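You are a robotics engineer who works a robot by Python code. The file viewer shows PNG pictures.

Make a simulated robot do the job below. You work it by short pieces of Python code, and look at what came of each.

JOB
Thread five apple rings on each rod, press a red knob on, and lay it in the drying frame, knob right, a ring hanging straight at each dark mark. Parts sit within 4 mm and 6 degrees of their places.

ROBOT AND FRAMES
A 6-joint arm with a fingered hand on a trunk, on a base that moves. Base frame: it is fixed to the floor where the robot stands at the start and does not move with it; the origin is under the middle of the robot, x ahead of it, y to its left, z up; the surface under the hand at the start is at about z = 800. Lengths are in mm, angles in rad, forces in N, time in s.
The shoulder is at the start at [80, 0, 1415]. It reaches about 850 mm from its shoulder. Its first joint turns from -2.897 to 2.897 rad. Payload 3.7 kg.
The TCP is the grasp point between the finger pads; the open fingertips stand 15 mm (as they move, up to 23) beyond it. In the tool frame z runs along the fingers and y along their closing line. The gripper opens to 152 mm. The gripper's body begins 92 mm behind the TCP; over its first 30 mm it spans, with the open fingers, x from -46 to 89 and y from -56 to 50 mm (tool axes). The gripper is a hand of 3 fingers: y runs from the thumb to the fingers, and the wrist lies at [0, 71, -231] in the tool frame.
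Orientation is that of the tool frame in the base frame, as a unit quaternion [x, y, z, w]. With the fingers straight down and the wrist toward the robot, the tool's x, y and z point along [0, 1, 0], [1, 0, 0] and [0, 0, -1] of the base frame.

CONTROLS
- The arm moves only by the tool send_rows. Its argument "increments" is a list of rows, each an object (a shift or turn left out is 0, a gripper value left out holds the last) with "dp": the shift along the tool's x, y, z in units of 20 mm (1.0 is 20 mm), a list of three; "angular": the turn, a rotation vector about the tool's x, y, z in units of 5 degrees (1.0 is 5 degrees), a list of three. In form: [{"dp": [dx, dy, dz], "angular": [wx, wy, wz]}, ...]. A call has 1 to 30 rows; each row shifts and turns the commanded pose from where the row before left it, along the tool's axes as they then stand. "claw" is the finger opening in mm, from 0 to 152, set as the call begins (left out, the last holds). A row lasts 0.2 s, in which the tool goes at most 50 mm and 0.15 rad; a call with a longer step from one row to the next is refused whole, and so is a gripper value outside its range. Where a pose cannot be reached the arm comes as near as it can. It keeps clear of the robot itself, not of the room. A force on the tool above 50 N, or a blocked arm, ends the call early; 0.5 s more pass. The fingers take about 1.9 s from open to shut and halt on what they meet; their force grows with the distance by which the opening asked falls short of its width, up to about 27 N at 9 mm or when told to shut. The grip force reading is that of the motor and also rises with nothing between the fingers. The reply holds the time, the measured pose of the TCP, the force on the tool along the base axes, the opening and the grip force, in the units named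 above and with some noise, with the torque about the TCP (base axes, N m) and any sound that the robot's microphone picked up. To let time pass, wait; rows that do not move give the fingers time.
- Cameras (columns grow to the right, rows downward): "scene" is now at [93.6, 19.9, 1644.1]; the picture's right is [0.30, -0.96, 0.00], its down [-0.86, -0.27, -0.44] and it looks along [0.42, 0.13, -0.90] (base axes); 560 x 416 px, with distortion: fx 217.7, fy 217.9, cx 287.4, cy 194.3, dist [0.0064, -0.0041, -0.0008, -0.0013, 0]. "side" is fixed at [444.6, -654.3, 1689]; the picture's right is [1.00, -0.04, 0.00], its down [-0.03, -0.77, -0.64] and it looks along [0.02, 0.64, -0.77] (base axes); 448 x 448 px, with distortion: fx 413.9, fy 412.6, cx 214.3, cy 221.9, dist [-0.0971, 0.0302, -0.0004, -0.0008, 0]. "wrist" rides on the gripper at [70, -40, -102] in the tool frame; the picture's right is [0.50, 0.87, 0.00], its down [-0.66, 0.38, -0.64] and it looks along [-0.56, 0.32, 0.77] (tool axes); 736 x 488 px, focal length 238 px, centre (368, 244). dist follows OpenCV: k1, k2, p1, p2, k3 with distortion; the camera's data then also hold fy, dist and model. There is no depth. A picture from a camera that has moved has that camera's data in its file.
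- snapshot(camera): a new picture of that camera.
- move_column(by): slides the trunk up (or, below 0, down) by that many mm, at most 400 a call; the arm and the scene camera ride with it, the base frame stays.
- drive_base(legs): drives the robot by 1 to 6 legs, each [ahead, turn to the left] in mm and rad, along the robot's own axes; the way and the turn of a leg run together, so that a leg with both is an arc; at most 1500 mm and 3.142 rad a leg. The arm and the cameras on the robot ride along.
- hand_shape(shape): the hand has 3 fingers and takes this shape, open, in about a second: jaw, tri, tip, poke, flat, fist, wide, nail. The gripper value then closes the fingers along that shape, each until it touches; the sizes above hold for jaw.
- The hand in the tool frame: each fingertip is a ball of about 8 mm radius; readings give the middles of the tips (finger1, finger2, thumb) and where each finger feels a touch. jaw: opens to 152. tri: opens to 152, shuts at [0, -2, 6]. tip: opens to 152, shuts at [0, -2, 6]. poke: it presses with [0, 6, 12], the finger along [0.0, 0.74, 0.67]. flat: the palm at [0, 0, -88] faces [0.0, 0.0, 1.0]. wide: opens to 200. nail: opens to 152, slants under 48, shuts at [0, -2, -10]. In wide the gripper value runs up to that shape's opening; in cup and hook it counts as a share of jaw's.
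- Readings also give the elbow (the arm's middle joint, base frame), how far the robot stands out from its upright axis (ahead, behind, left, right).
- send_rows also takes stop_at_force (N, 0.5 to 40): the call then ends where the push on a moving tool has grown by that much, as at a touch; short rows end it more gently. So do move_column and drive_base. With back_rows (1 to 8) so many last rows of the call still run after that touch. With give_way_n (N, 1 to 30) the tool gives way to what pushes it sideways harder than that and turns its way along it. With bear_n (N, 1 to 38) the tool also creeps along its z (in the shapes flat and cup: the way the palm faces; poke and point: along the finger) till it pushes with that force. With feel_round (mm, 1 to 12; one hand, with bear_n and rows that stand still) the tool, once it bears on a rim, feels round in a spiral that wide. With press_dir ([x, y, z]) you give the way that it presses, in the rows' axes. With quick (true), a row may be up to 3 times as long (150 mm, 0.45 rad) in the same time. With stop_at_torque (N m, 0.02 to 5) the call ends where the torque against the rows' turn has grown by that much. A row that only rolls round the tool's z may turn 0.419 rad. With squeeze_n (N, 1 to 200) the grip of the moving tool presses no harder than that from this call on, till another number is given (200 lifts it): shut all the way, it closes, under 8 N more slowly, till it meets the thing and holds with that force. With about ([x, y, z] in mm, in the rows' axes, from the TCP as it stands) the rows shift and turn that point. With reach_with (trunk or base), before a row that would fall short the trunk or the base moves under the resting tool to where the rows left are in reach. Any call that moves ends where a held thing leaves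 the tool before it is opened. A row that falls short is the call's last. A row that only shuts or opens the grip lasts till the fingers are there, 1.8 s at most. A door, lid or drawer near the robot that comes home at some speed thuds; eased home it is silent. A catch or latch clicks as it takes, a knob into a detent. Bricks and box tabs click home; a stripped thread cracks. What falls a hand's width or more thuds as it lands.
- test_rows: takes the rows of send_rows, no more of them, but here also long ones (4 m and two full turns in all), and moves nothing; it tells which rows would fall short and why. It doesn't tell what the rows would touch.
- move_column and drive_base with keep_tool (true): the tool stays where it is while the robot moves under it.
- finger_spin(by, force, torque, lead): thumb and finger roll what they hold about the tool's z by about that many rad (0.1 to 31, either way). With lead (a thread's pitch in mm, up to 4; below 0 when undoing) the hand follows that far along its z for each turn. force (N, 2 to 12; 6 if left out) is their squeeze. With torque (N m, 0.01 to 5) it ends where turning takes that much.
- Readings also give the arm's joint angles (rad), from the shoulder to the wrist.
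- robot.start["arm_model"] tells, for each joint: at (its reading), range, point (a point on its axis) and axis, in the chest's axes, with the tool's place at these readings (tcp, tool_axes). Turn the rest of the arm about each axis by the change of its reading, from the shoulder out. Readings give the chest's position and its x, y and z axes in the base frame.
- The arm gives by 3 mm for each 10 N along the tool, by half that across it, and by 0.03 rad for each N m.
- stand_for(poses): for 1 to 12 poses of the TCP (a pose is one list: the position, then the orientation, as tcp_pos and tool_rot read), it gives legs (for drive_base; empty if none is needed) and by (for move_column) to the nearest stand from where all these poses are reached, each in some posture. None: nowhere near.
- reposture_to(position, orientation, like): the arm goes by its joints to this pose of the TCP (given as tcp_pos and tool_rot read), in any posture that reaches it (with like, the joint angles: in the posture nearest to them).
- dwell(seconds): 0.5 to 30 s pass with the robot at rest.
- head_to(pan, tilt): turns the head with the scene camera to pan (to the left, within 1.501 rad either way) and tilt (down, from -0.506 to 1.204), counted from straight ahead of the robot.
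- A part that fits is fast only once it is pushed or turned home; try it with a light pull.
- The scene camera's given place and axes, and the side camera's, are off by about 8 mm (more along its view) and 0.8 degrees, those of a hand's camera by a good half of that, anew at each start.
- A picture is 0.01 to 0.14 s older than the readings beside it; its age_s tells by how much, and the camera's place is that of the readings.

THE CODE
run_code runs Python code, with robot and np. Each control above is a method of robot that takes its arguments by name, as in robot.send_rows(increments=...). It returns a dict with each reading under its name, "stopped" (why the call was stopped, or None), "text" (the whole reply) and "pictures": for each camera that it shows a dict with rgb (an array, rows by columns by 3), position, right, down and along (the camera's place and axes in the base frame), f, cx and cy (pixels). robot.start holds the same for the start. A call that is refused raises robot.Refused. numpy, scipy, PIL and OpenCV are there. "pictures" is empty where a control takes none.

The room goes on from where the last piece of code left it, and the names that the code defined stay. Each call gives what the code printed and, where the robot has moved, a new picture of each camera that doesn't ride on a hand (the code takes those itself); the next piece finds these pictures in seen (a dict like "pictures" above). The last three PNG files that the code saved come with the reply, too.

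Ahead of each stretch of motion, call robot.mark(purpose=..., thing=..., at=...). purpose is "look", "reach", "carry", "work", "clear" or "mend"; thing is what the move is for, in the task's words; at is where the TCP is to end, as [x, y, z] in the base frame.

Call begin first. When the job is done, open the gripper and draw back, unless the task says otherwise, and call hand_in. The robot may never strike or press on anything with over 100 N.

Request:
begin()

```text
The code runs in /workdir/runs/start0.
clock: 0.0
tcp_pos: [384.3, 461.4, 1066.3]
tool_rot: [0.707, 0.707, 0.0, -0.001]
ft_force: [-0.2, 0.2, -0.3]
wrist_torque: [0.0, 0.04, 0.02]
finger_gap: 151.9
grasp_force: 0.1
shape: jaw
fingertips: [[73.1, 42.8, 5.5], [-73.0, 42.2, 6.5], [-0.2, -83.6, 5.9]]
joint angles: [-0.888, 1.206, 0.0, 0.386, 0.583, -2.005, 1.026]
elbow: [289.3, 254.8, 1328.4]
trunk travel left (down, up): [-775.0, 65.0]
robot x, y, heading: [-2.4, -0.3, -0.0]
stands out: [516.0, 268.0, 556.0, 304.0]
chest position: [0.7, 1.1, 1415.0]
chest axes: [[1.0, 0.0, 0.0], [0.0, 1.0, -0.0002], [0.0, 0.0002, 1.0]]
head pan, tilt: [0.3, 1.117]
at 0 s; pictures: scene, side
```

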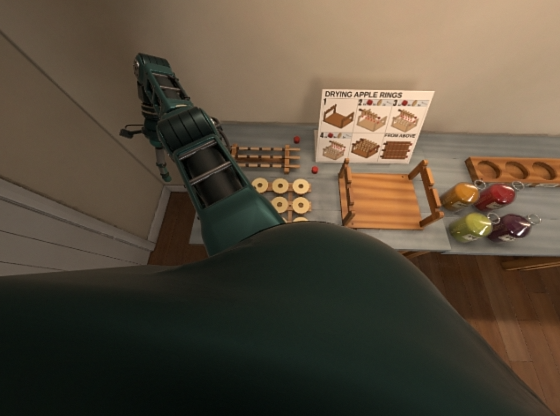

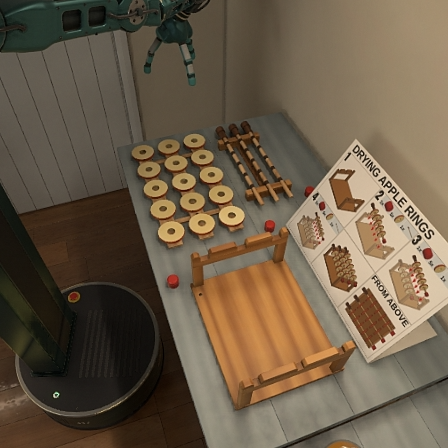

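```python
import cv2, json
from PIL import Image
print({k:(v if k not in('pictures',) else None) for k,v in robot.start.items()})
def save(name,rgb,s=1,box=None):
    im=np.array(rgb)
    if box: im=im[box[1]:box[3],box[0]:box[2]]
    if s!=1: im=cv2.resize(im,None,fx=s,fy=s,interpolation=cv2.INTER_CUBIC)
    Image.fromarray(im).save(name)
P=robot.start['pictures']
for k,v in P.items(): print(k,{a:b for a,b in v.items() if a!='rgb'})
w=robot.snapshot(camera='wrist')
print(w['text'])
W0=w['pictures']['wrist']
print({a:b for a,b in W0.items() if a!='rgb'})
save('w0.png',W0['rgb'],2)
save('side.png',P['side']['rgb'],3)
save('scene.png',P['scene']['rgb'],5,(200,70,470,260))
```

```text
{'stopped': None, 'text': 'clock: 0.0\ntcp_pos: [384.3, 461.4, 1066.3]\ntool_rot: [0.707, 0.707, 0.0, -0.001]\nft_force: [-0.2, 0.2, -0.3]\nwrist_torque: [0.0, 0.04, 0.02]\nfinger_gap: 151.9\ngrasp_force: 0.1\nshape: jaw\nfingertips: [[73.1, 42.8, 5.5], [-73.0, 42.2, 6.5], [-0.2, -83.6, 5.9]]\njoint angles: [-0.888, 1.206, 0.0, 0.386, 0.583, -2.005, 1.026]\nelbow: [289.3, 254.8, 1328.4]\ntrunk travel left (down, up): [-775.0, 65.0]\nrobot x, y, heading: [-2.4, -0.3, -0.0]\nstands out: [516.0, 268.0, 556.0, 304.0]\nchest position: [0.7, 1.1, 1415.0]\nchest axes: [[1.0, 0.0, 0.0], [0.0, 1.0, -0.0002], [0.0, 0.0002, 1.0]]\nhead pan, tilt: [0.3, 1.117]', 'clock': 0.0, 'tcp_pos': [384.3, 461.4, 1066.3], 'tool_rot': [0.707, 0.707, 0.0, -0.001], 'ft_force': [-0.2, 0.2, -0.3], 'wrist_torque': [0.0, 0.04, 0.02], 'finger_gap': 151.9, 'grasp_force': 0.1, 'shape': 'jaw', 'fingertips': [[73.1, 42.8, 5.5], [-73.0, 42.2, 6.5], [-0.2, -83.6, 5.9]], 'joint angles': [-0.888, 1.206, 0.0, 0.386, 0.583, -2.005, 1.026], 'elbow': [289.3, 254.8, 1328.4], 'trunk travel left (down, up)': [-775.0, 65.0], 'robot x, y, heading':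 [-2.4, -0.3, -0.0], 'stands out': [516.0, 268.0, 556.0, 304.0], 'chest position': [0.7, 1.1, 1415.0], 'chest axes': [[1.0, 0.0, 0.0], [0.0, 1.0, -0.0002], [0.0, 0.0002, 1.0]], 'head pan, tilt': [0.3, 1.117], 'pictures': None, 'arm_model': {'at': [-0.88767, 1.20585, 0.0, 0.38589, 0.58224, -2.00626, 1.0259], 'range': [[-2.86234, 2.86234], [-1.15192, 2.16421], [0.0, 0.0], [0.03491, 2.56563], [-2.86234, 2.86234], [-2.00713, 0.95993], [-3.00197, 3.00197]], 'point': [[80.0, -0.3, 98.3], [80.0, -0.2, 0.1], [140.4, 73.9, -36.5], [289.1, 256.7, -88.9], [342.5, 322.3, -122.2], [454.8, 460.2, -118.5], [409.8, 460.3, -172.1]], 'axis': [[0.0, 0.0002, -1.0], [0.7756, -0.6313, -0.0001], [0.0, 0.0, 0.0], [0.7756, -0.6313, -0.0001], [0.6311, 0.7754, 0.0212], [0.6551, -0.5182, -0.5499], [-0.6428, 0.0002, -0.766]], 'slides': [False, False, False, False, False, False, False], 'tcp': [384.0, 460.3, -349.0], 'tool_axes': [[-0.0001, 1.0, 0.0003], [1.0, 0.0001, -0.0001], [-0.0001, 0.0003, -1.0]]}}
scene {'position': array([  93.6,   19.9, 1644.1]), 'right': array([ 2.954e-01, -9.554e-01,  2.000e-04]), 'down': array([-0.8589, -0.2656, -0.438 ]), 'along': array([ 0.4185,  0.1292, -0.899 ]), 'f': 217.7, 'cx': 287.4, 'cy': 194.3, 'fy': 217.9, 'dist': array([ 0.0064, -0.0041, -0.0008, -0.0013,  0.    ]), 'model': 'radial', 'age_s': 0.108}
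wrist {'position': array([ 343.7,  530.1, 1167.9]), 'right': array([ 0.8657,  0.5006, -0.002 ]), 'down': array([ 0.384 , -0.6615,  0.6443]), 'along': array([ 0.3211, -0.5586, -0.7648]), 'f': 238.3, 'cx': 368.0, 'cy': 244.0, 'age_s': 0.116}
side {'position': array([ 444.6, -654.3, 1689. ]), 'right': array([ 0.9993, -0.0372,  0.    ]), 'down': array([-0.0287, -0.7703, -0.6371]), 'along': array([ 0.0237,  0.6366, -0.7708]), 'f': 413.9, 'cx': 214.3, 'cy': 221.9, 'fy': 412.6, 'dist': array([-0.0971,  0.0302, -0.0004, -0.0008,  0.    ]), 'model': 'radial', 'age_s': 0.113}
taken
{'position': array([ 343.7,  530.1, 1167.9]), 'right': array([ 0.8657,  0.5006, -0.002 ]), 'down': array([ 0.384 , -0.6615,  0.6443]), 'along': array([ 0.3211, -0.5586, -0.7648]), 'f': 238.3, 'cx': 368.0, 'cy': 244.0, 'age_s': 0.116}
at 0 s; pictures: w0.png, side.png, scene.png
```

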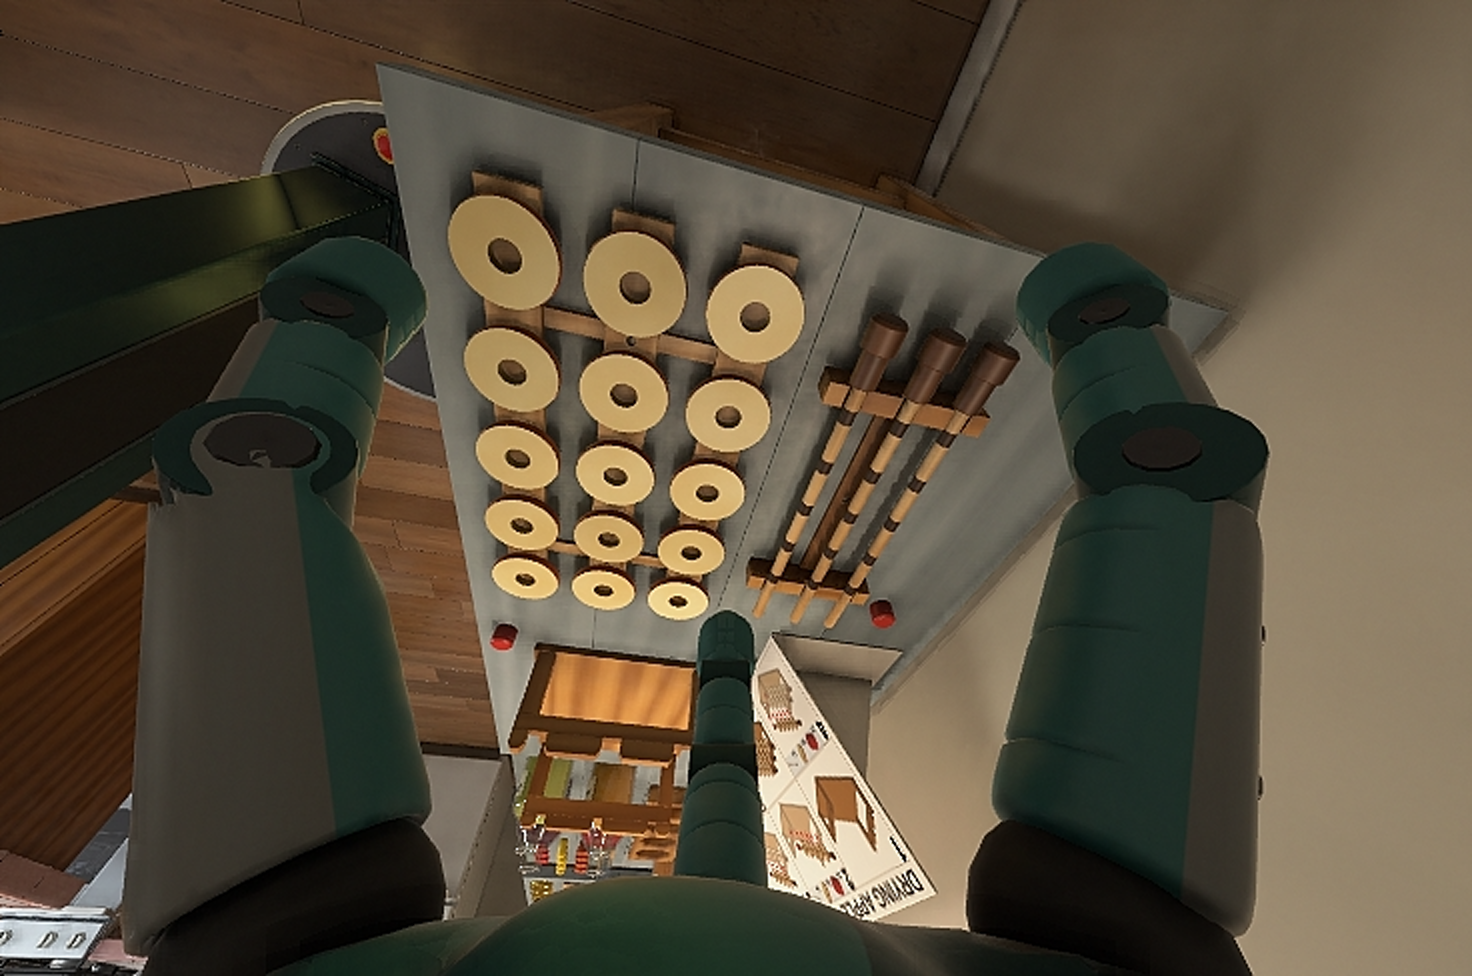

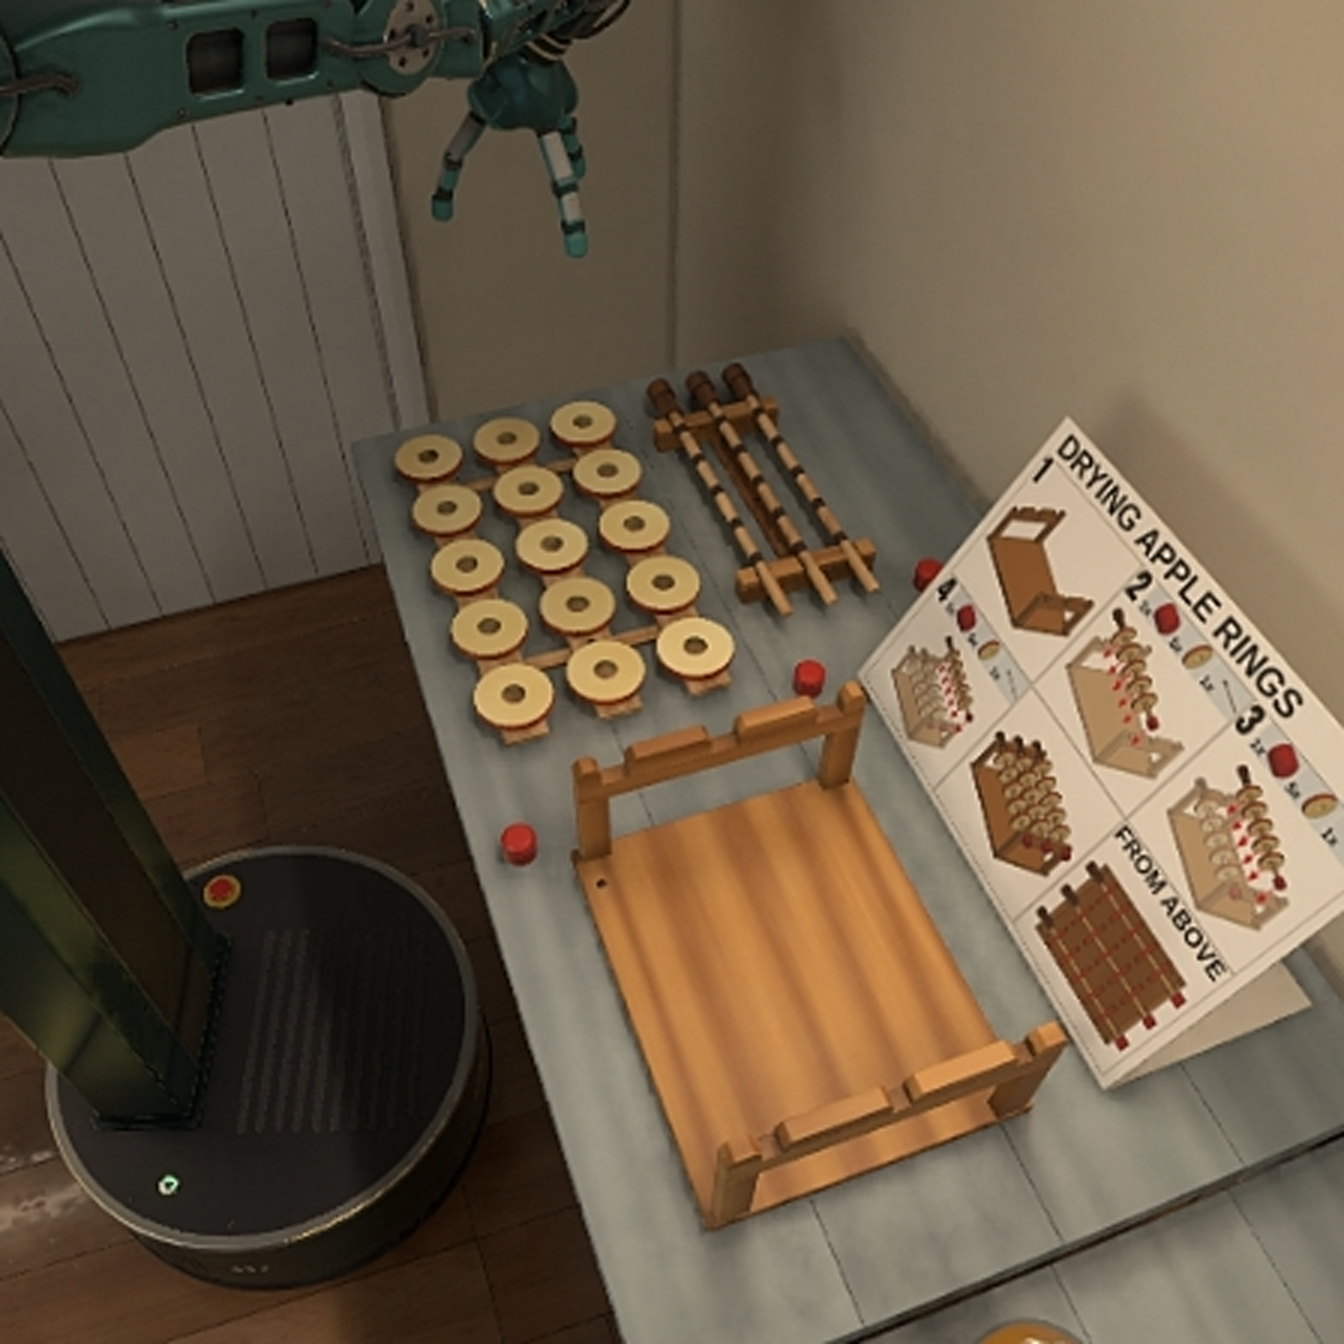

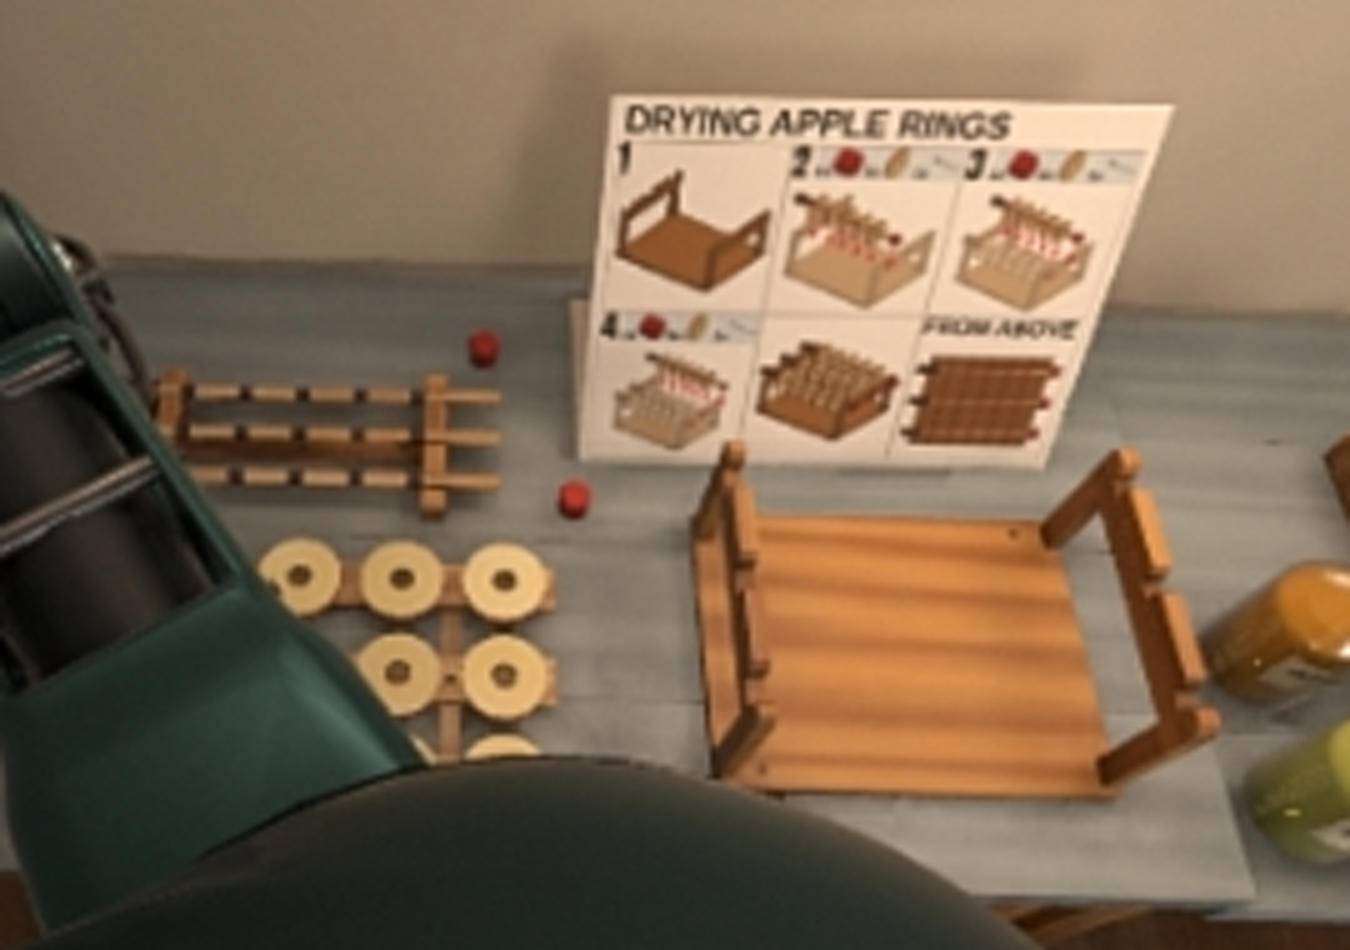

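```python
def avg(cam,n=8):
    L=[robot.snapshot(camera=cam)['pictures'][cam] for i in range(n)]
    d=dict(L[-1]); d['rgb']=np.mean([l['rgb'].astype(np.float32) for l in L],0).round().astype(np.uint8)
    for k in('position','right','down','along'): d[k]=np.mean([l[k] for l in L],0)
    return d
def KD(c):
    K=np.array([[c['f'],0,c['cx']],[0,c.get('fy',c['f']),c['cy']],[0,0,1.]]); return K,np.array(c.get('dist',np.zeros(5)),float)
def Rc(c):
    R=np.array([c['right'],c['down'],c['along']],float); u,s,vt=np.linalg.svd(R); return u@vt
def proj(c,X):
    X=np.atleast_2d(np.array(X,float)); K,D=KD(c); q=(X-c['position'])@Rc(c).T
    x=q[:,0]/q[:,2]; y=q[:,1]/q[:,2]; r2=x*x+y*y
    k=1+D[0]*r2+D[1]*r2**2+D[4]*r2**3
    xd=x*k+2*D[2]*x*y+D[3]*(r2+2*x*x); yd=y*k+D[2]*(r2+2*y*y)+2*D[3]*x*y
    return np.c_[K[0,0]*xd+K[0,2],K[1,1]*yd+K[1,2]]
def ray(c,uv):
    K,D=KD(c); p=cv2.undistortPoints(np.array(uv,float).reshape(-1,1,2),K,D).reshape(-1,2)
    d=np.c_[p,np.ones(len(p))]@Rc(c); return d/np.linalg.norm(d,axis=1,keepdims=True)
def onz(c,uv,z):
    d=ray(c,uv); return c['position']+d*((z-c['position'][2])/d[:,2])[:,None]
def tri(*obs):
    A=np.zeros((3,3));b=np.zeros(3)
    for c,uv in obs:
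        d=ray(c,uv)[0]; M=np.eye(3)-np.outer(d,d); A+=M;b+=M@c['position']
    X=np.linalg.solve(A,b)
    return X,[np.round(proj(c,X)[0]-uv,1) for c,uv in obs]
S0=avg('side',12);C0=avg('scene',12);W0=avg('wrist',8)
src=np.float32([[1065,417],[1440,830],[1105,1088],[858,680]])/3
M=cv2.getPerspectiveTransform(src,np.float32([[0,0],[1400,0],[1400,1100],[0,1100]]))
Image.fromarray(cv2.warpPerspective(S0['rgb'],M,(1400,1100),flags=cv2.INTER_CUBIC)).save('card.png')
save('a.png',S0['rgb'],7,(120,110,320,300))
save('b.png',W0['rgb'],5,(210,70,530,350))
```

```text
at 0 s; pictures: card.png, a.png, b.png
```

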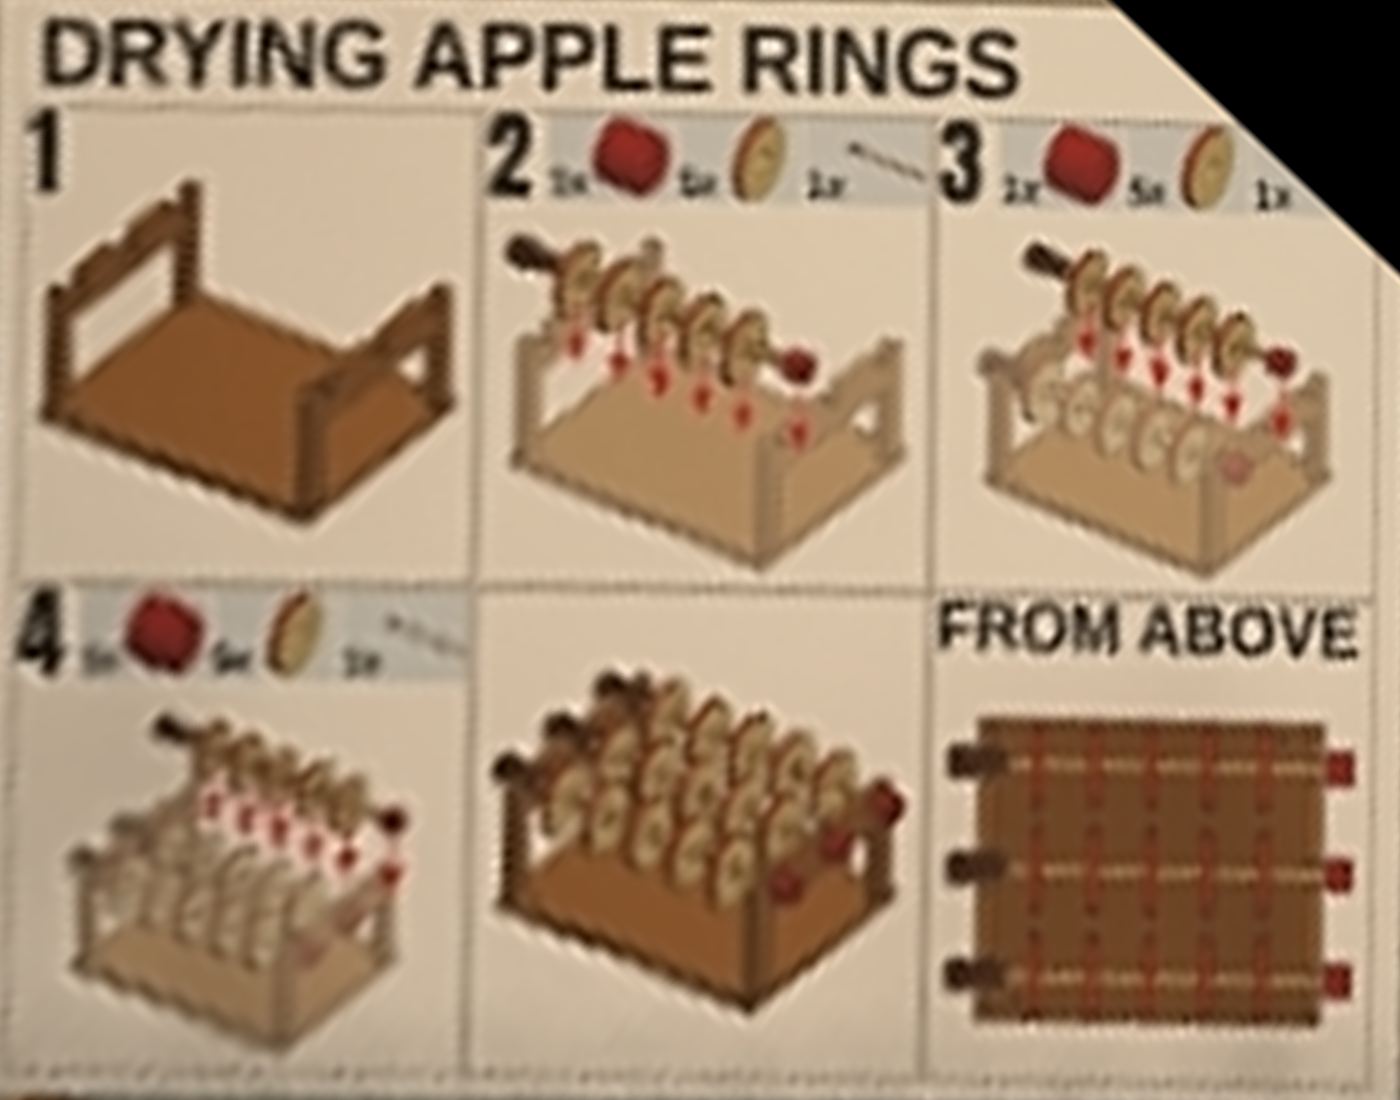

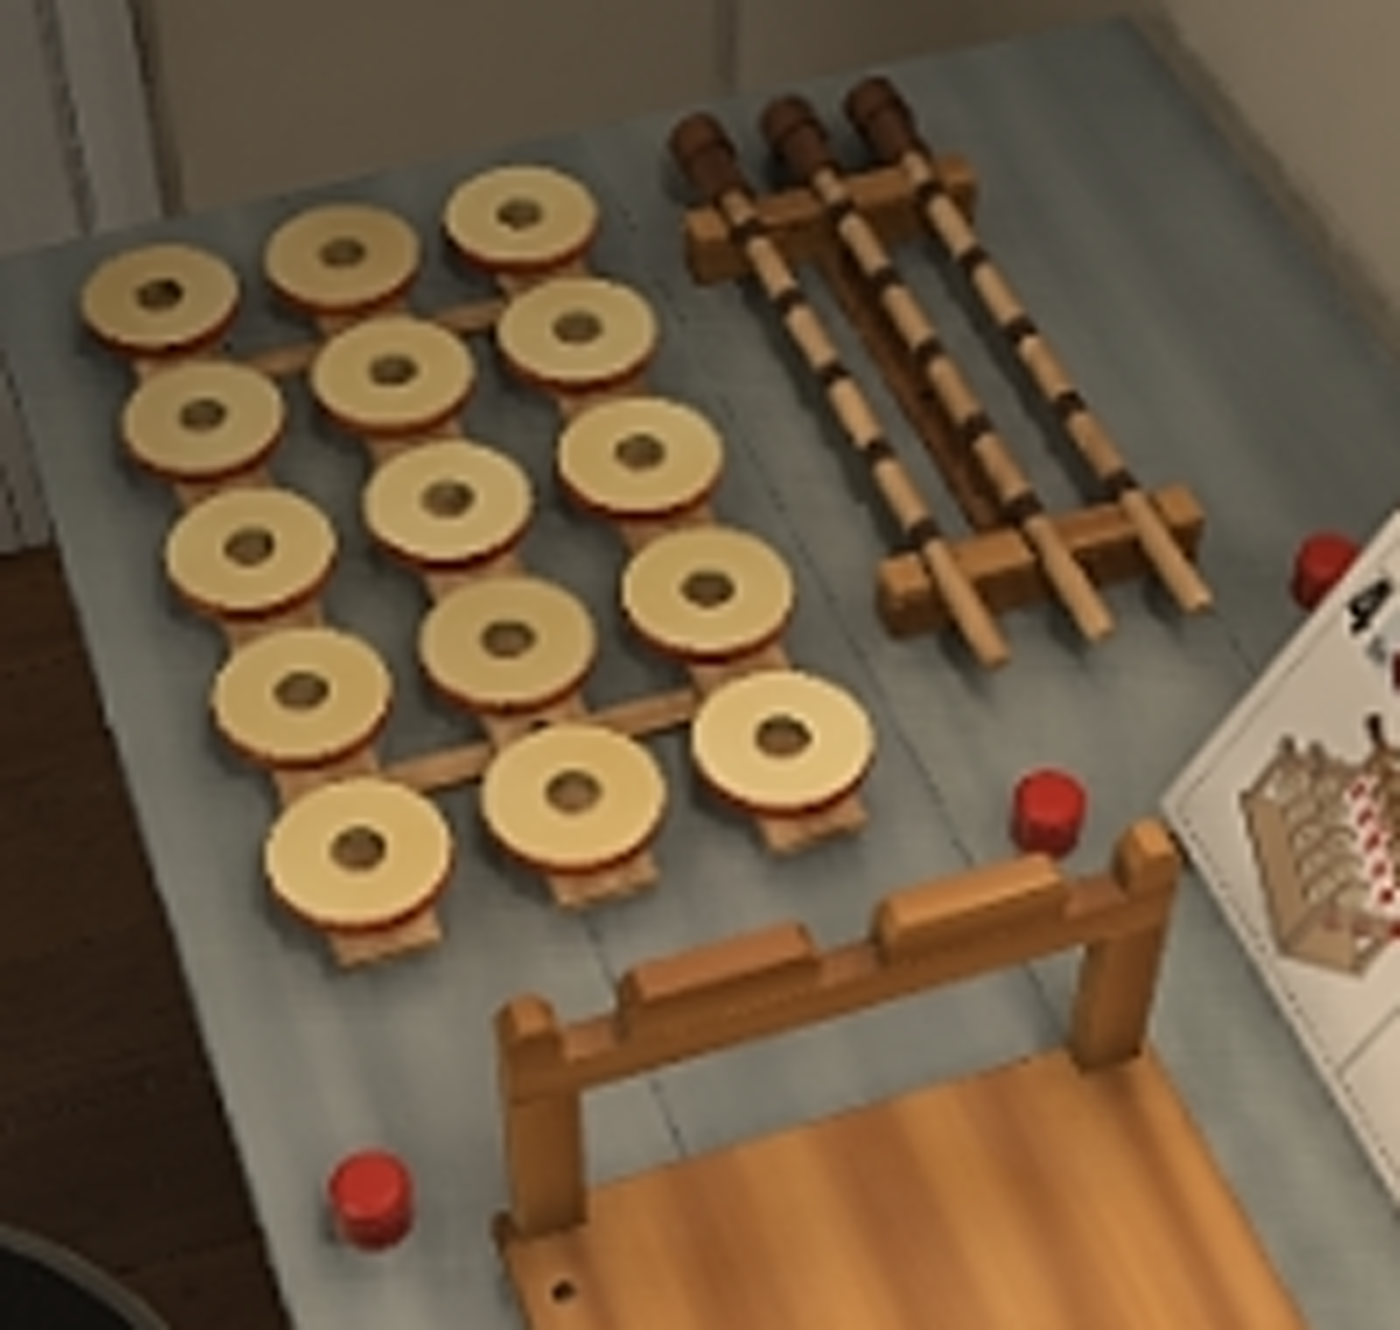

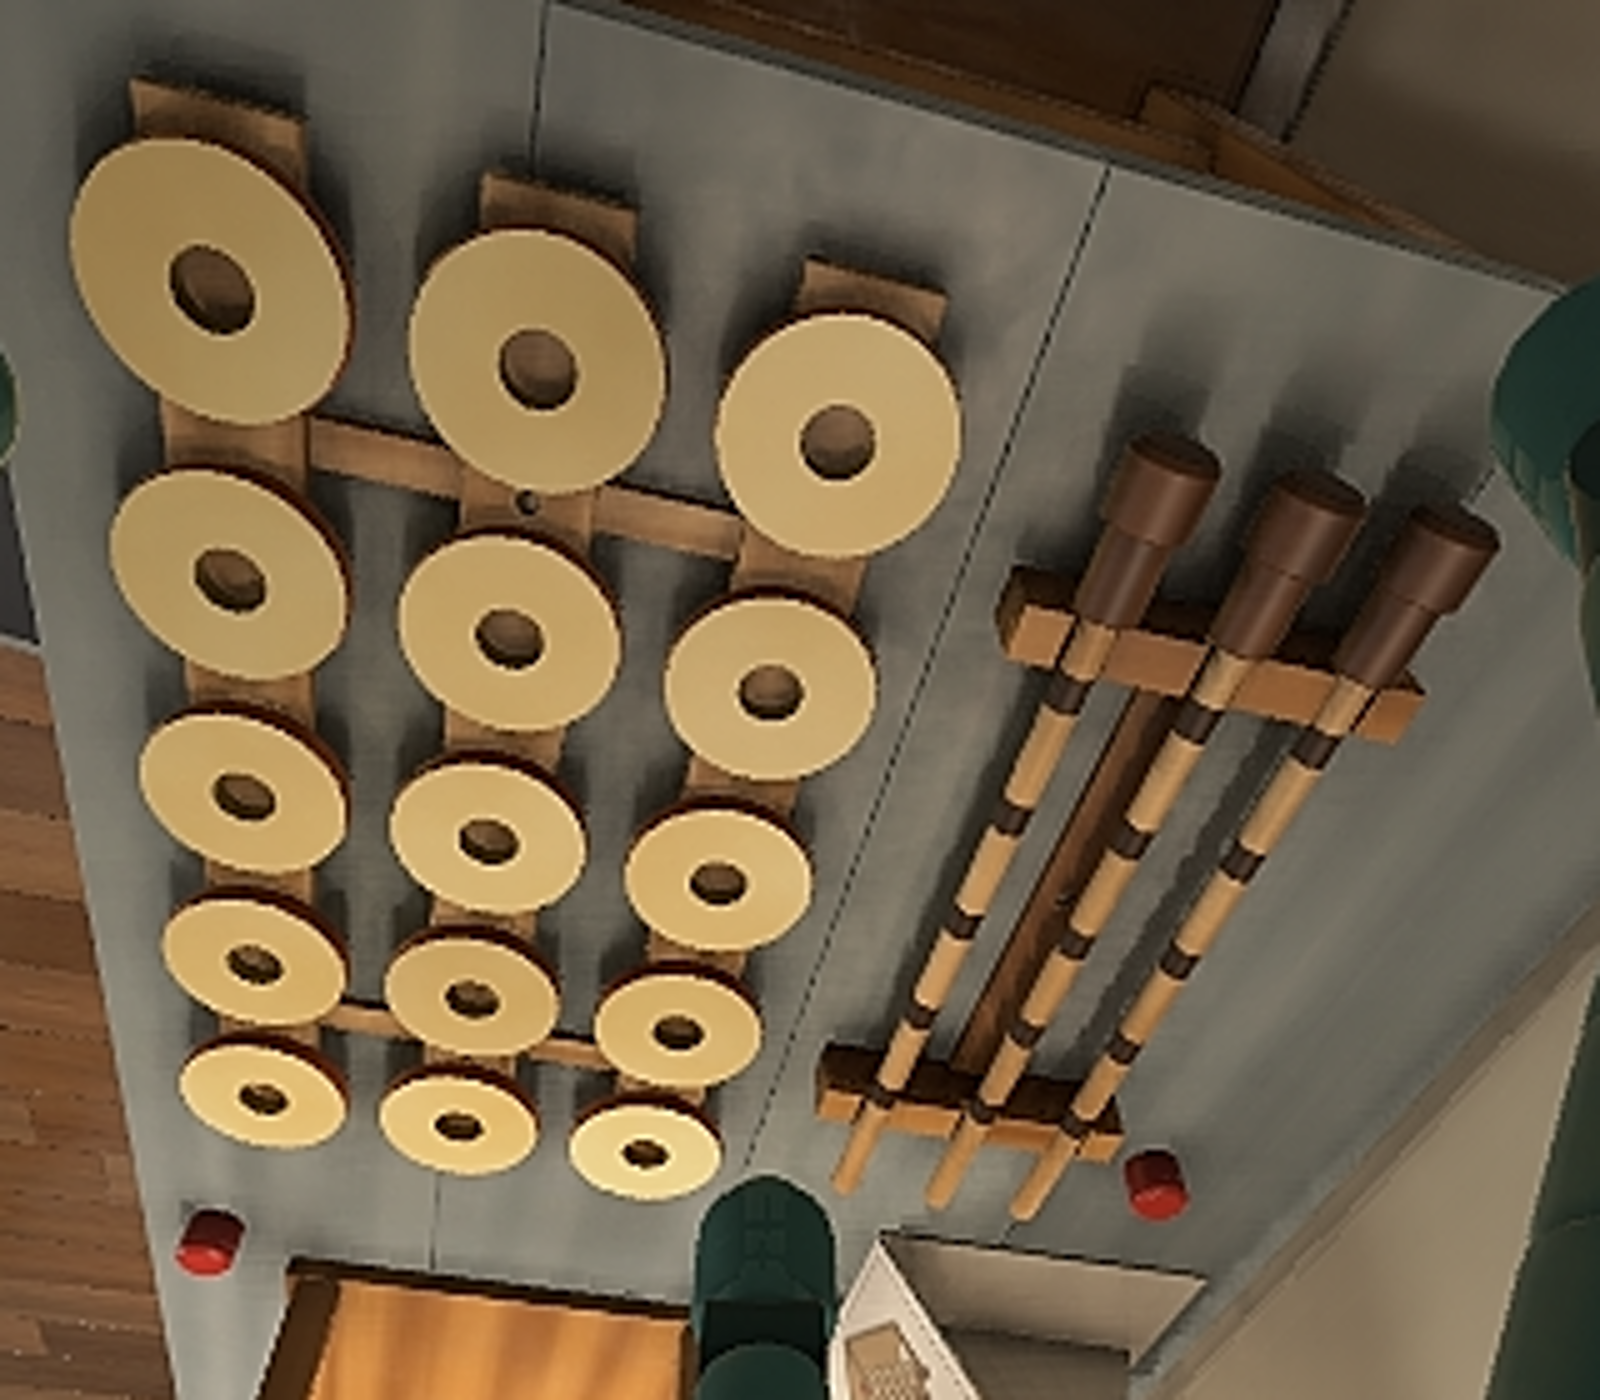

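```python
def ub(p,s,box): # pixel in enlarged crop -> original pixel
    return (np.array(p,float)+0.5)/s-0.5+np.array(box[:2])
sa=lambda p:ub(p,7,(120,110)); wb=lambda p:ub(p,5,(210,70)); cs=lambda p:ub(p,5,(200,70)); s3=lambda p:ub(p,3,(0,0)); w2=lambda p:ub(p,2,(0,0))
ringS=[[(160,293),(203,413),(249,547),(301,690),(358,848)],[(342,253),(393,369),(449,497),(509,638),(573,791)],[(520,212),(577,326),(640,452),(708,589),(783,736)]]
ringW=[[(212,288),(230,579),(245,796),(255,964),(262,1098)],[(539,369),(509,637),(487,841),(471,999),(457,1126)],[(837,441),(771,691),(718,883),(678,1032),(645,1153)]]
for i in range(3):
    for j in range(5):
        X,e=tri((S0,sa(ringS[i][j])),(W0,wb(ringW[i][j]))); print(i,j,X.round(1),e)
for n,a,b in [('tip0',(995,657),(845,1188)),('tip1',(1100,632),(938,1204)),('tip2',(1199,603),(1023,1214)),('knobF',(371,1183),(205,1255)),('knobB',(1330,558),(1160,1198))]:
    X,e=tri((S0,sa(a)),(W0,wb(b))); print(n,X.round(1),e)
save('a.png',C0['rgb'],10,(225,130,345,230))
save('b.png',C0['rgb'],10,(325,145,455,240))
save('c.png',S0['rgb'],7,(180,215,370,415))
```

```text
0 0 [250.2 373.  813. ] [array([-0.4, -0.1]), array([1. , 0.5])]
0 1 [275.7 288.7 815.3] [array([-0.5, -0.1]), array([1. , 0.3])]
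0 2 [301.  204.2 816.1] [array([-0.4, -0. ]), array([0.7, 0.2])]
0 3 [326.2 121.  817.9] [array([-0.6, -0. ]), array([0.9, 0.2])]
0 4 [351.   37.7 819.2] [array([-0.9,  0. ]), array([1.1, 0.3])]
1 0 [334.7 397.9 812.6] [array([ 0.1, -0. ]), array([-0.3, -0.1])]
1 1 [359.8 313.7 815.2] [array([-0.1,  0. ]), array([0.2, 0.1])]
1 2 [385.1 229.5 817.1] [array([-0.4,  0. ]), array([0.6, 0.2])]
1 3 [410.1 145.8 817.9] [array([-0.5,  0.1]), array([0.7, 0.2])]
1 4 [434.4  62.7 819.2] [array([-0.7,  0.1]), array([0.8, 0.3])]
2 0 [418.6 423.4 813.8] [array([ 0.4, -0.1]), array([-0.8, -0.4])]
2 1 [443.7 339.3 815.5] [array([ 0.3, -0.1]), array([-0.6, -0.2])]
2 2 [468.7 254.5 816.9] [array([ 0.1, -0. ]), array([-0.1, -0.1])]
2 3 [493.7 170.9 817.5] [array([-0.1,  0. ]), array([0.1, 0. ])]
2 4 [518.6  87.9 819. ] [array([-0.4,  0.1]), array([0.4, 0.2])]
tip0 [607.8 121.2 826.5] [array([ 0.3, -0.2]), array([-0.4, -0.2])]
tip1 [652.6 133.6 826.9] [array([ 0.5, -0.3]), array([-0.6, -0.4])]
tip2 [694.6 147.6 827. ] [array([ 0.2, -0.2]), array([-0.3, -0.2])]
knobF [ 358.6 -111.5  816.7] [array([-1.4,  0.1]), array([1.4, 0.3])]
knobB [756.9 181.2 816.4] [array([ 0.1, -0.1]), array([-0.2, -0.1])]
at 0 s; pictures: a.png, b.png, c.png
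```

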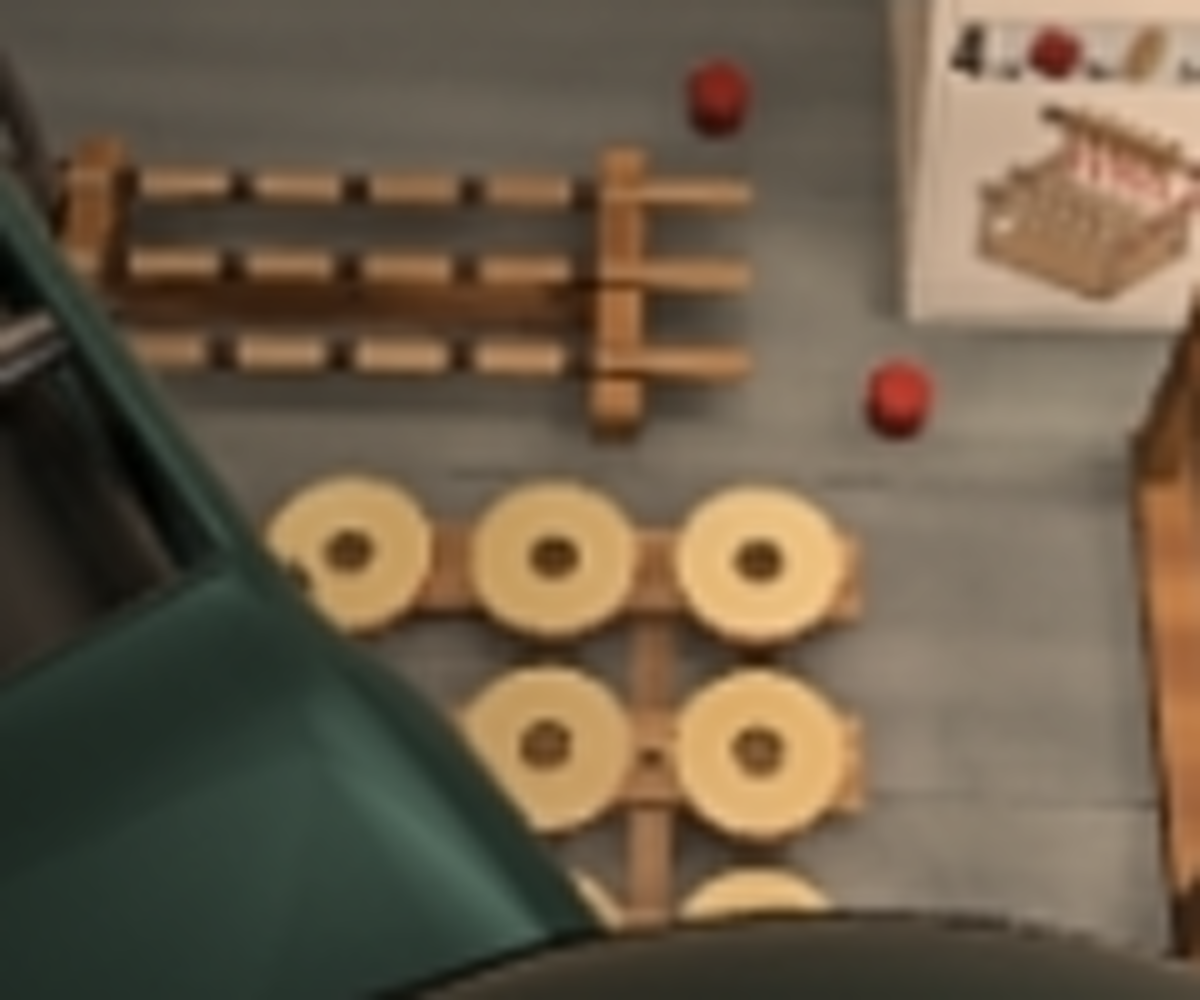

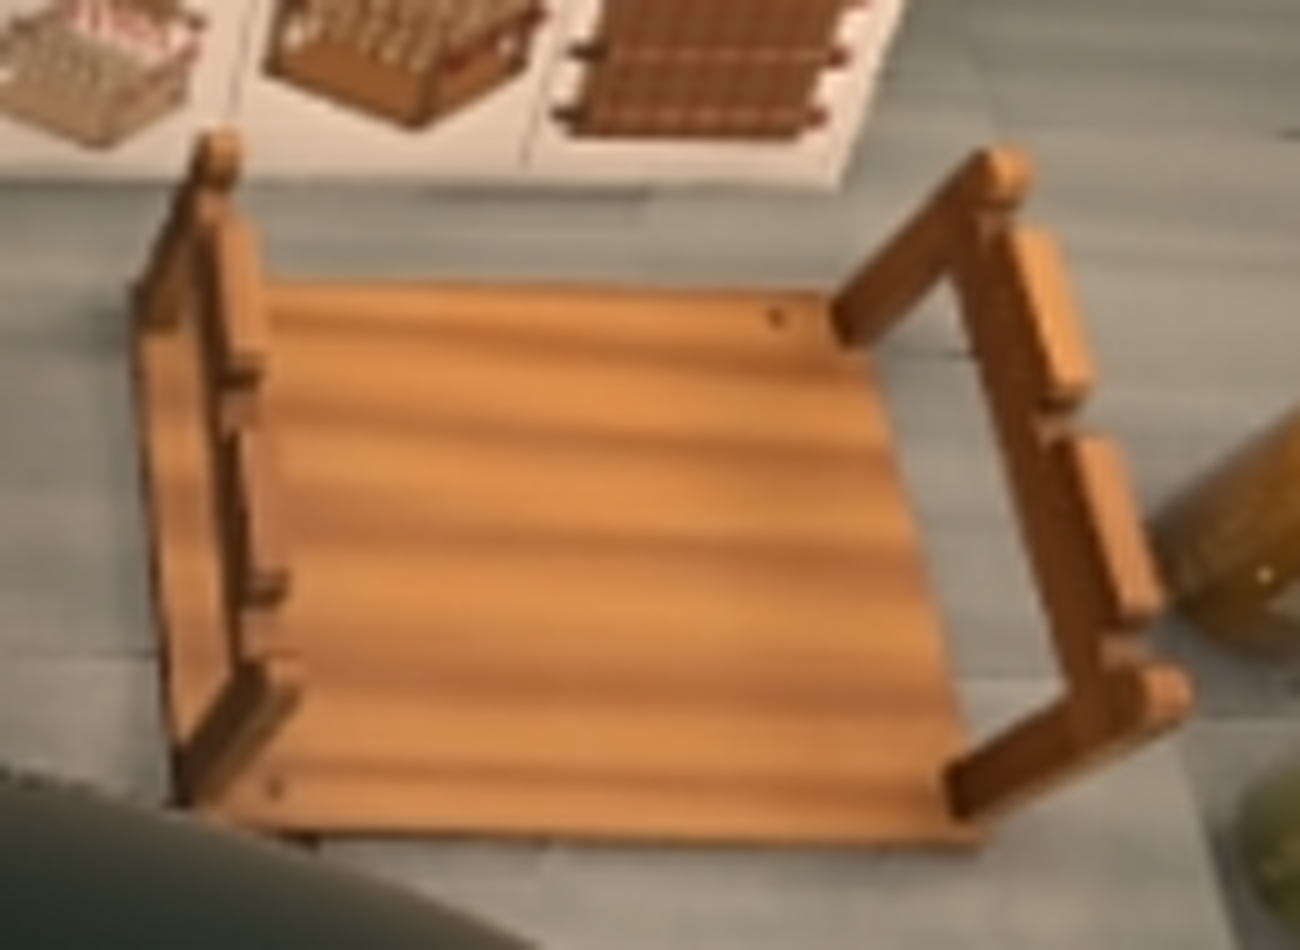

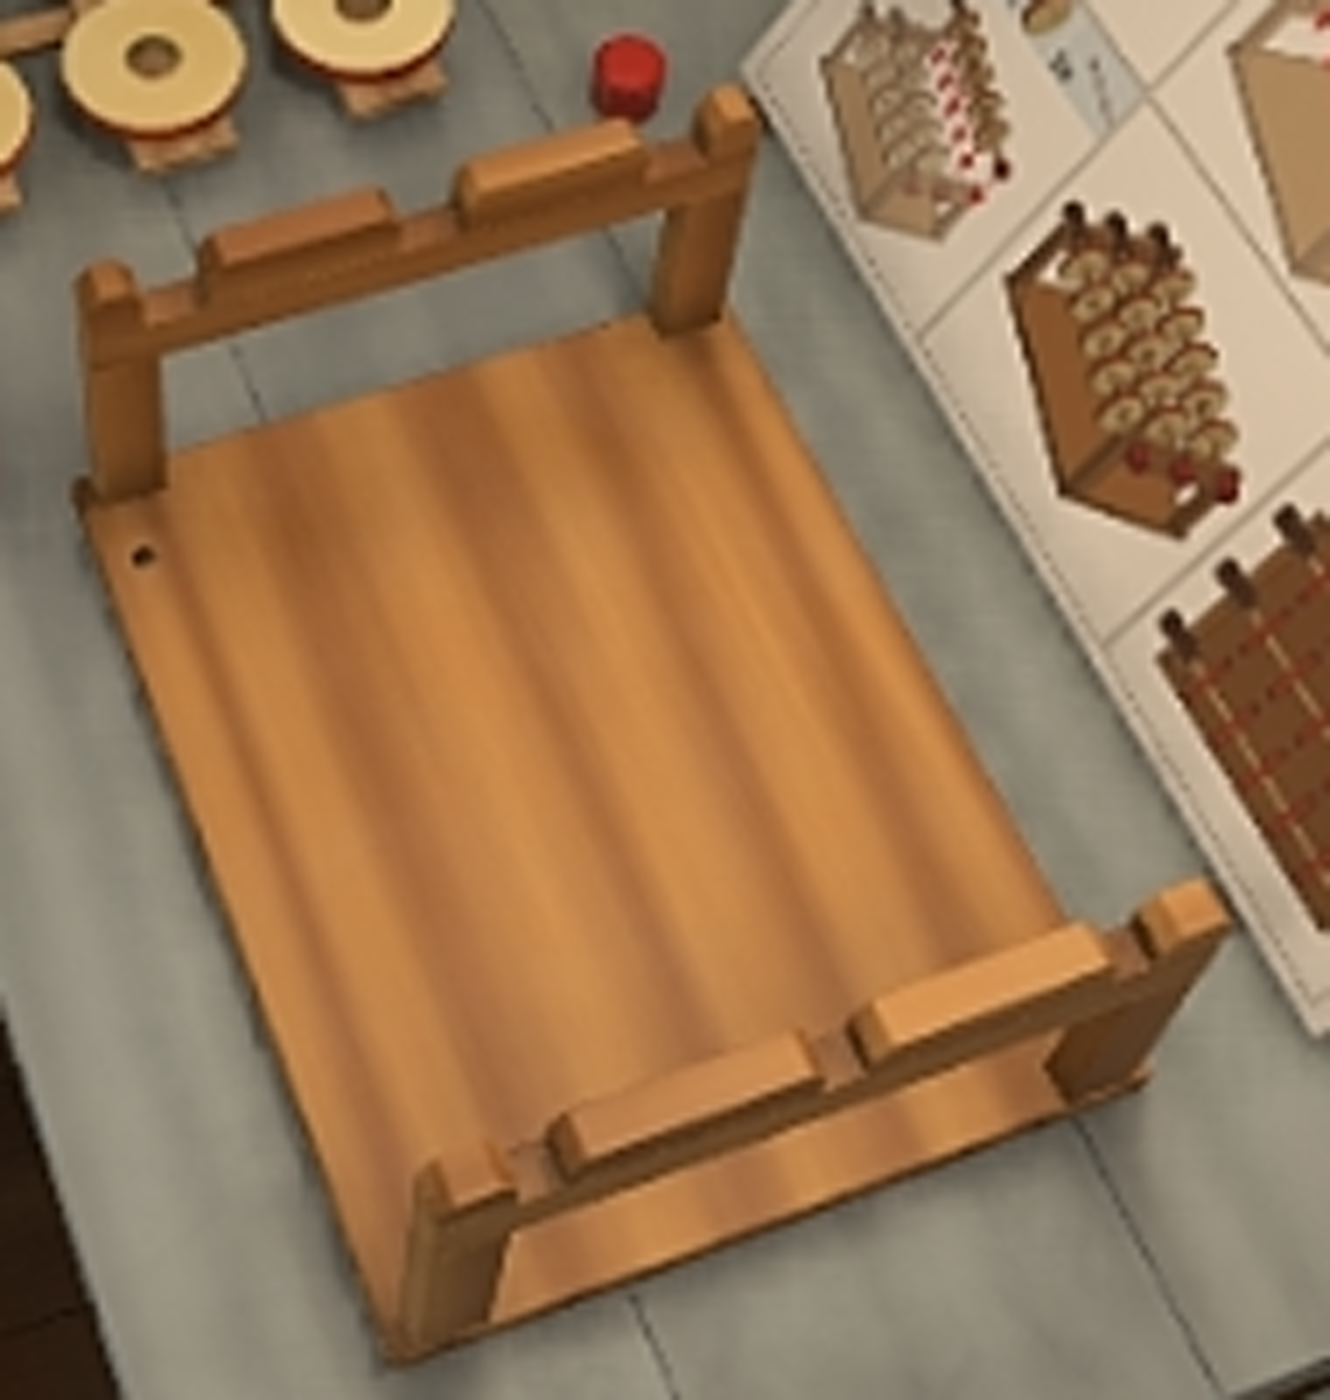

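```python
from scipy.optimize import least_squares
from scipy.spatial.transform import Rotation as Rot
def adj(c,p):
    d=dict(c); R=Rot.from_rotvec(p[3:6]).as_matrix()
    d['position']=c['position']+p[:3]
    for k,v in zip(('right','down','along'),Rc(c)): d[k]=R@v
    return d
ca=lambda p:ub(p,10,(225,130)); cb=lambda p:ub(p,10,(325,145)); sc=lambda p:ub(p,7,(180,215))
obs=[] # name, cam, uv, sigma
for i in range(3):
    for j in range(5):
        obs+=[(('r',i,j),'S',sa(ringS[i][j]),.25),(('r',i,j),'W',wb(ringW[i][j]),.3)]
for (i,j),p in {(2,2):(349,550),(2,3):(553,556),(2,4):(760,561),(1,3):(546,744),(1,4):(759,750)}.items(): obs.append((('r',i,j),'C',ca(p),.25))
for n,a,b,c in [('tip0',(995,657),(845,1188),(749,364)),('tip1',(1100,632),(938,1204),(749,276)),('tip2',(1199,603),(1023,1214),(749,195))]:
    obs+=[(n,'S',sa(a),.6),(n,'W',wb(b),.8),(n,'C',ca(c),.5)]
obs+=[('knobF','S',sa((371,1183)),.4),('knobF','W',wb((205,1255)),.5),('knobM','S',sa((1049,797)),.4),('knobM','C',ca((900,388)),.4),('knobB','S',sa((1330,558)),.6),('knobB','W',wb((1160,1198)),.5),('knobB','C',ca((717,85)),.4)]
obs+=[('scr1','S',sc((143,554)),.3),('scr1','C',cb((277,787)),.3)]
obs+=[('tscr','S',sa((541,725)),.5),('tscr','C',ca((652,757)),.3)]
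# tooth tops
for n,a,b in [('L0',(103,270),(283,670)),('L1',(296,212),(262,502)),('L2',(548,148),(238,283)),('L3',(730,97),(221,145)),('R0',(468,1177),(1164,690)),('R1',(683,1086),(1124,524)),('R2',(981,980),(1059,305)),('R3',(1192,906),(1007,168))]:
    obs+=[(n,'S',sc(a),.5),(n,'C',cb(b),.5)]
obs+=[('tFL','S',s3((352,443)),.5),('tFL','W',w2((377,66)),.7),('tBL','S',s3((845,336)),.6),('tBL','W',w2((1230,312)),.9)]
names=sorted({o[0] for o in obs if isinstance(o[0],str)})
cams0={'S':S0,'C':C0,'W':W0}
def unpack(x):
    cams={k:adj(cams0[k],x[6*i:6*i+6]) for i,k in enumerate('SCW')}
    g=x[18:23]; pts={n:x[23+3*i:26+3*i] for i,n in enumerate(names)}
    u=np.array([np.cos(g[3]),np.sin(g[3]),0]); v=np.array([-u[1],u[0],0])
    for i in range(3):
        for j in range(5): pts[('r',i,j)]=g[:3]+(i-1)*g[4]*u-(j-2)*g[4]*v
    return cams,pts,g
def res(x):
    cams,pts,g=unpack(x); r=[]
    for n,c,uv,s in obs: r+=list((proj(cams[c],pts[n])[0]-uv)/s)
    for i,k in enumerate('SCW'):
        f=1 if k!='W' else .55
        r+=list(x[6*i:6*i+3]/(5*f))+list(x[6*i+3:6*i+6]/(0.008*f))
    for grp in (['tip0','tip1','tip2'],['knobF','knobM','knobB'],['L0','L1','L2','L3'],['R0','R1','R2','R3'],['tFL','tBL']):
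        z=np.array([pts[n][2] for n in grp]); r+=list((z-z.mean())/.5)
    return np.array(r)
x0=np.r_[np.zeros(18),385,229,817,.29,88]
for n in names: x0=np.r_[x0,tri(*[(cams0[o[1]],o[2]) for o in obs if o[0]==n])[0]]
sol=least_squares(res,x0,loss='soft_l1'); cams,pts,g=unpack(sol.x)
print(sol.cost,g); print(sol.x[:18].reshape(3,6).round(4))
th=g[3]; U=np.array([np.cos(th),np.sin(th),0]); V=np.array([-U[1],U[0],0]); Z=np.array([0,0,1.]); RT=np.c_[U,V,Z]
for n in names: print(n,pts[n].round(1),(pts[n]@RT).round(1))
print((pts[('r',1,2)]@RT))
S1,C1,W1=cams['S'],cams['C'],cams['W']
def ortho(c,z,u0,u1,v0,v1,s=3):
    uu,vv=np.meshgrid(np.arange(u1,u0,-1/s),np.arange(v1,v0,-1/s),indexing='ij')
    X=uu[...,None]*U+vv[...,None]*V+z*Z
    p=proj(c,X.reshape(-1,3)).reshape(uu.shape+(2,)).astype(np.float32)
    return cv2.remap(c['rgb'],p[...,0],p[...,1],cv2.INTER_CUBIC)
Image.fromarray(ortho(W1,827,560,780,-100,300,4)).save('a.png')
Image.fromarray(ortho(W1,g[2],290,590,-120,340,3.5)).save('b.png')
```

```text
18.12158512072266 [3.87368136e+02 2.36441241e+02 8.23848106e+02 2.87970713e-01
 8.67487997e+01]
[[-4.5863e+00 -1.0763e+00  9.4170e-01  7.7000e-03  1.9000e-03 -9.1000e-03]
 [-4.3710e-01  2.4620e-01 -3.6875e+00 -9.0000e-03  7.2000e-03  1.4000e-02]
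 [ 1.2715e+00  2.4490e-01  6.3390e-01  1.7000e-03 -3.7000e-03  4.4000e-03]]
L0 [ 418.9 -115.4  939.6] [ 368.8 -229.6  939.6]
L1 [481.1 -95.7 939.6] [ 434.1 -228.4  939.6]
L2 [566.2 -72.  939.5] [ 522.4 -229.8  939.5]
L3 [628.9 -53.6 939.5] [ 587.8 -230.   939.5]
R0 [ 507.8 -408.1  939.4] [ 370.9 -535.5  939.4]
R1 [ 566.5 -388.1  939.6] [ 433.  -533.1  939.6]
R2 [ 651.4 -363.6  939.6] [ 521.3 -533.7  939.6]
R3 [ 713.7 -345.8  939.4] [ 586.1 -534.2  939.4]
knobB [758.9 186.2 820.5] [780.6 -37.  820.5]
knobF [ 360.5 -104.   820.5] [ 316.1 -202.1  820.5]
knobM [622.7  60.7 820.6] [ 614.3 -118.6  820.6]
scr1 [ 427.1 -147.1  815.4] [ 367.8 -262.3  815.4]
tBL [742.5 608.2 799.5] [884.6 372.3 799.5]
tFL [161.5 433.7 799.5] [278.  370.  799.5]
tip0 [608.9 126.8 830.9] [619.8 -51.3 830.9]
tip1 [653.6 139.3 830.9] [666.3 -52.1 830.9]
tip2 [696.1 152.8 830.9] [710.8 -51.2 830.9]
tscr [424.1 111.7 815.8] [438.3 -13.3 815.8]
[438.56814894 116.68981068 823.84810599]
at 0 s; pictures: a.png, b.png
```

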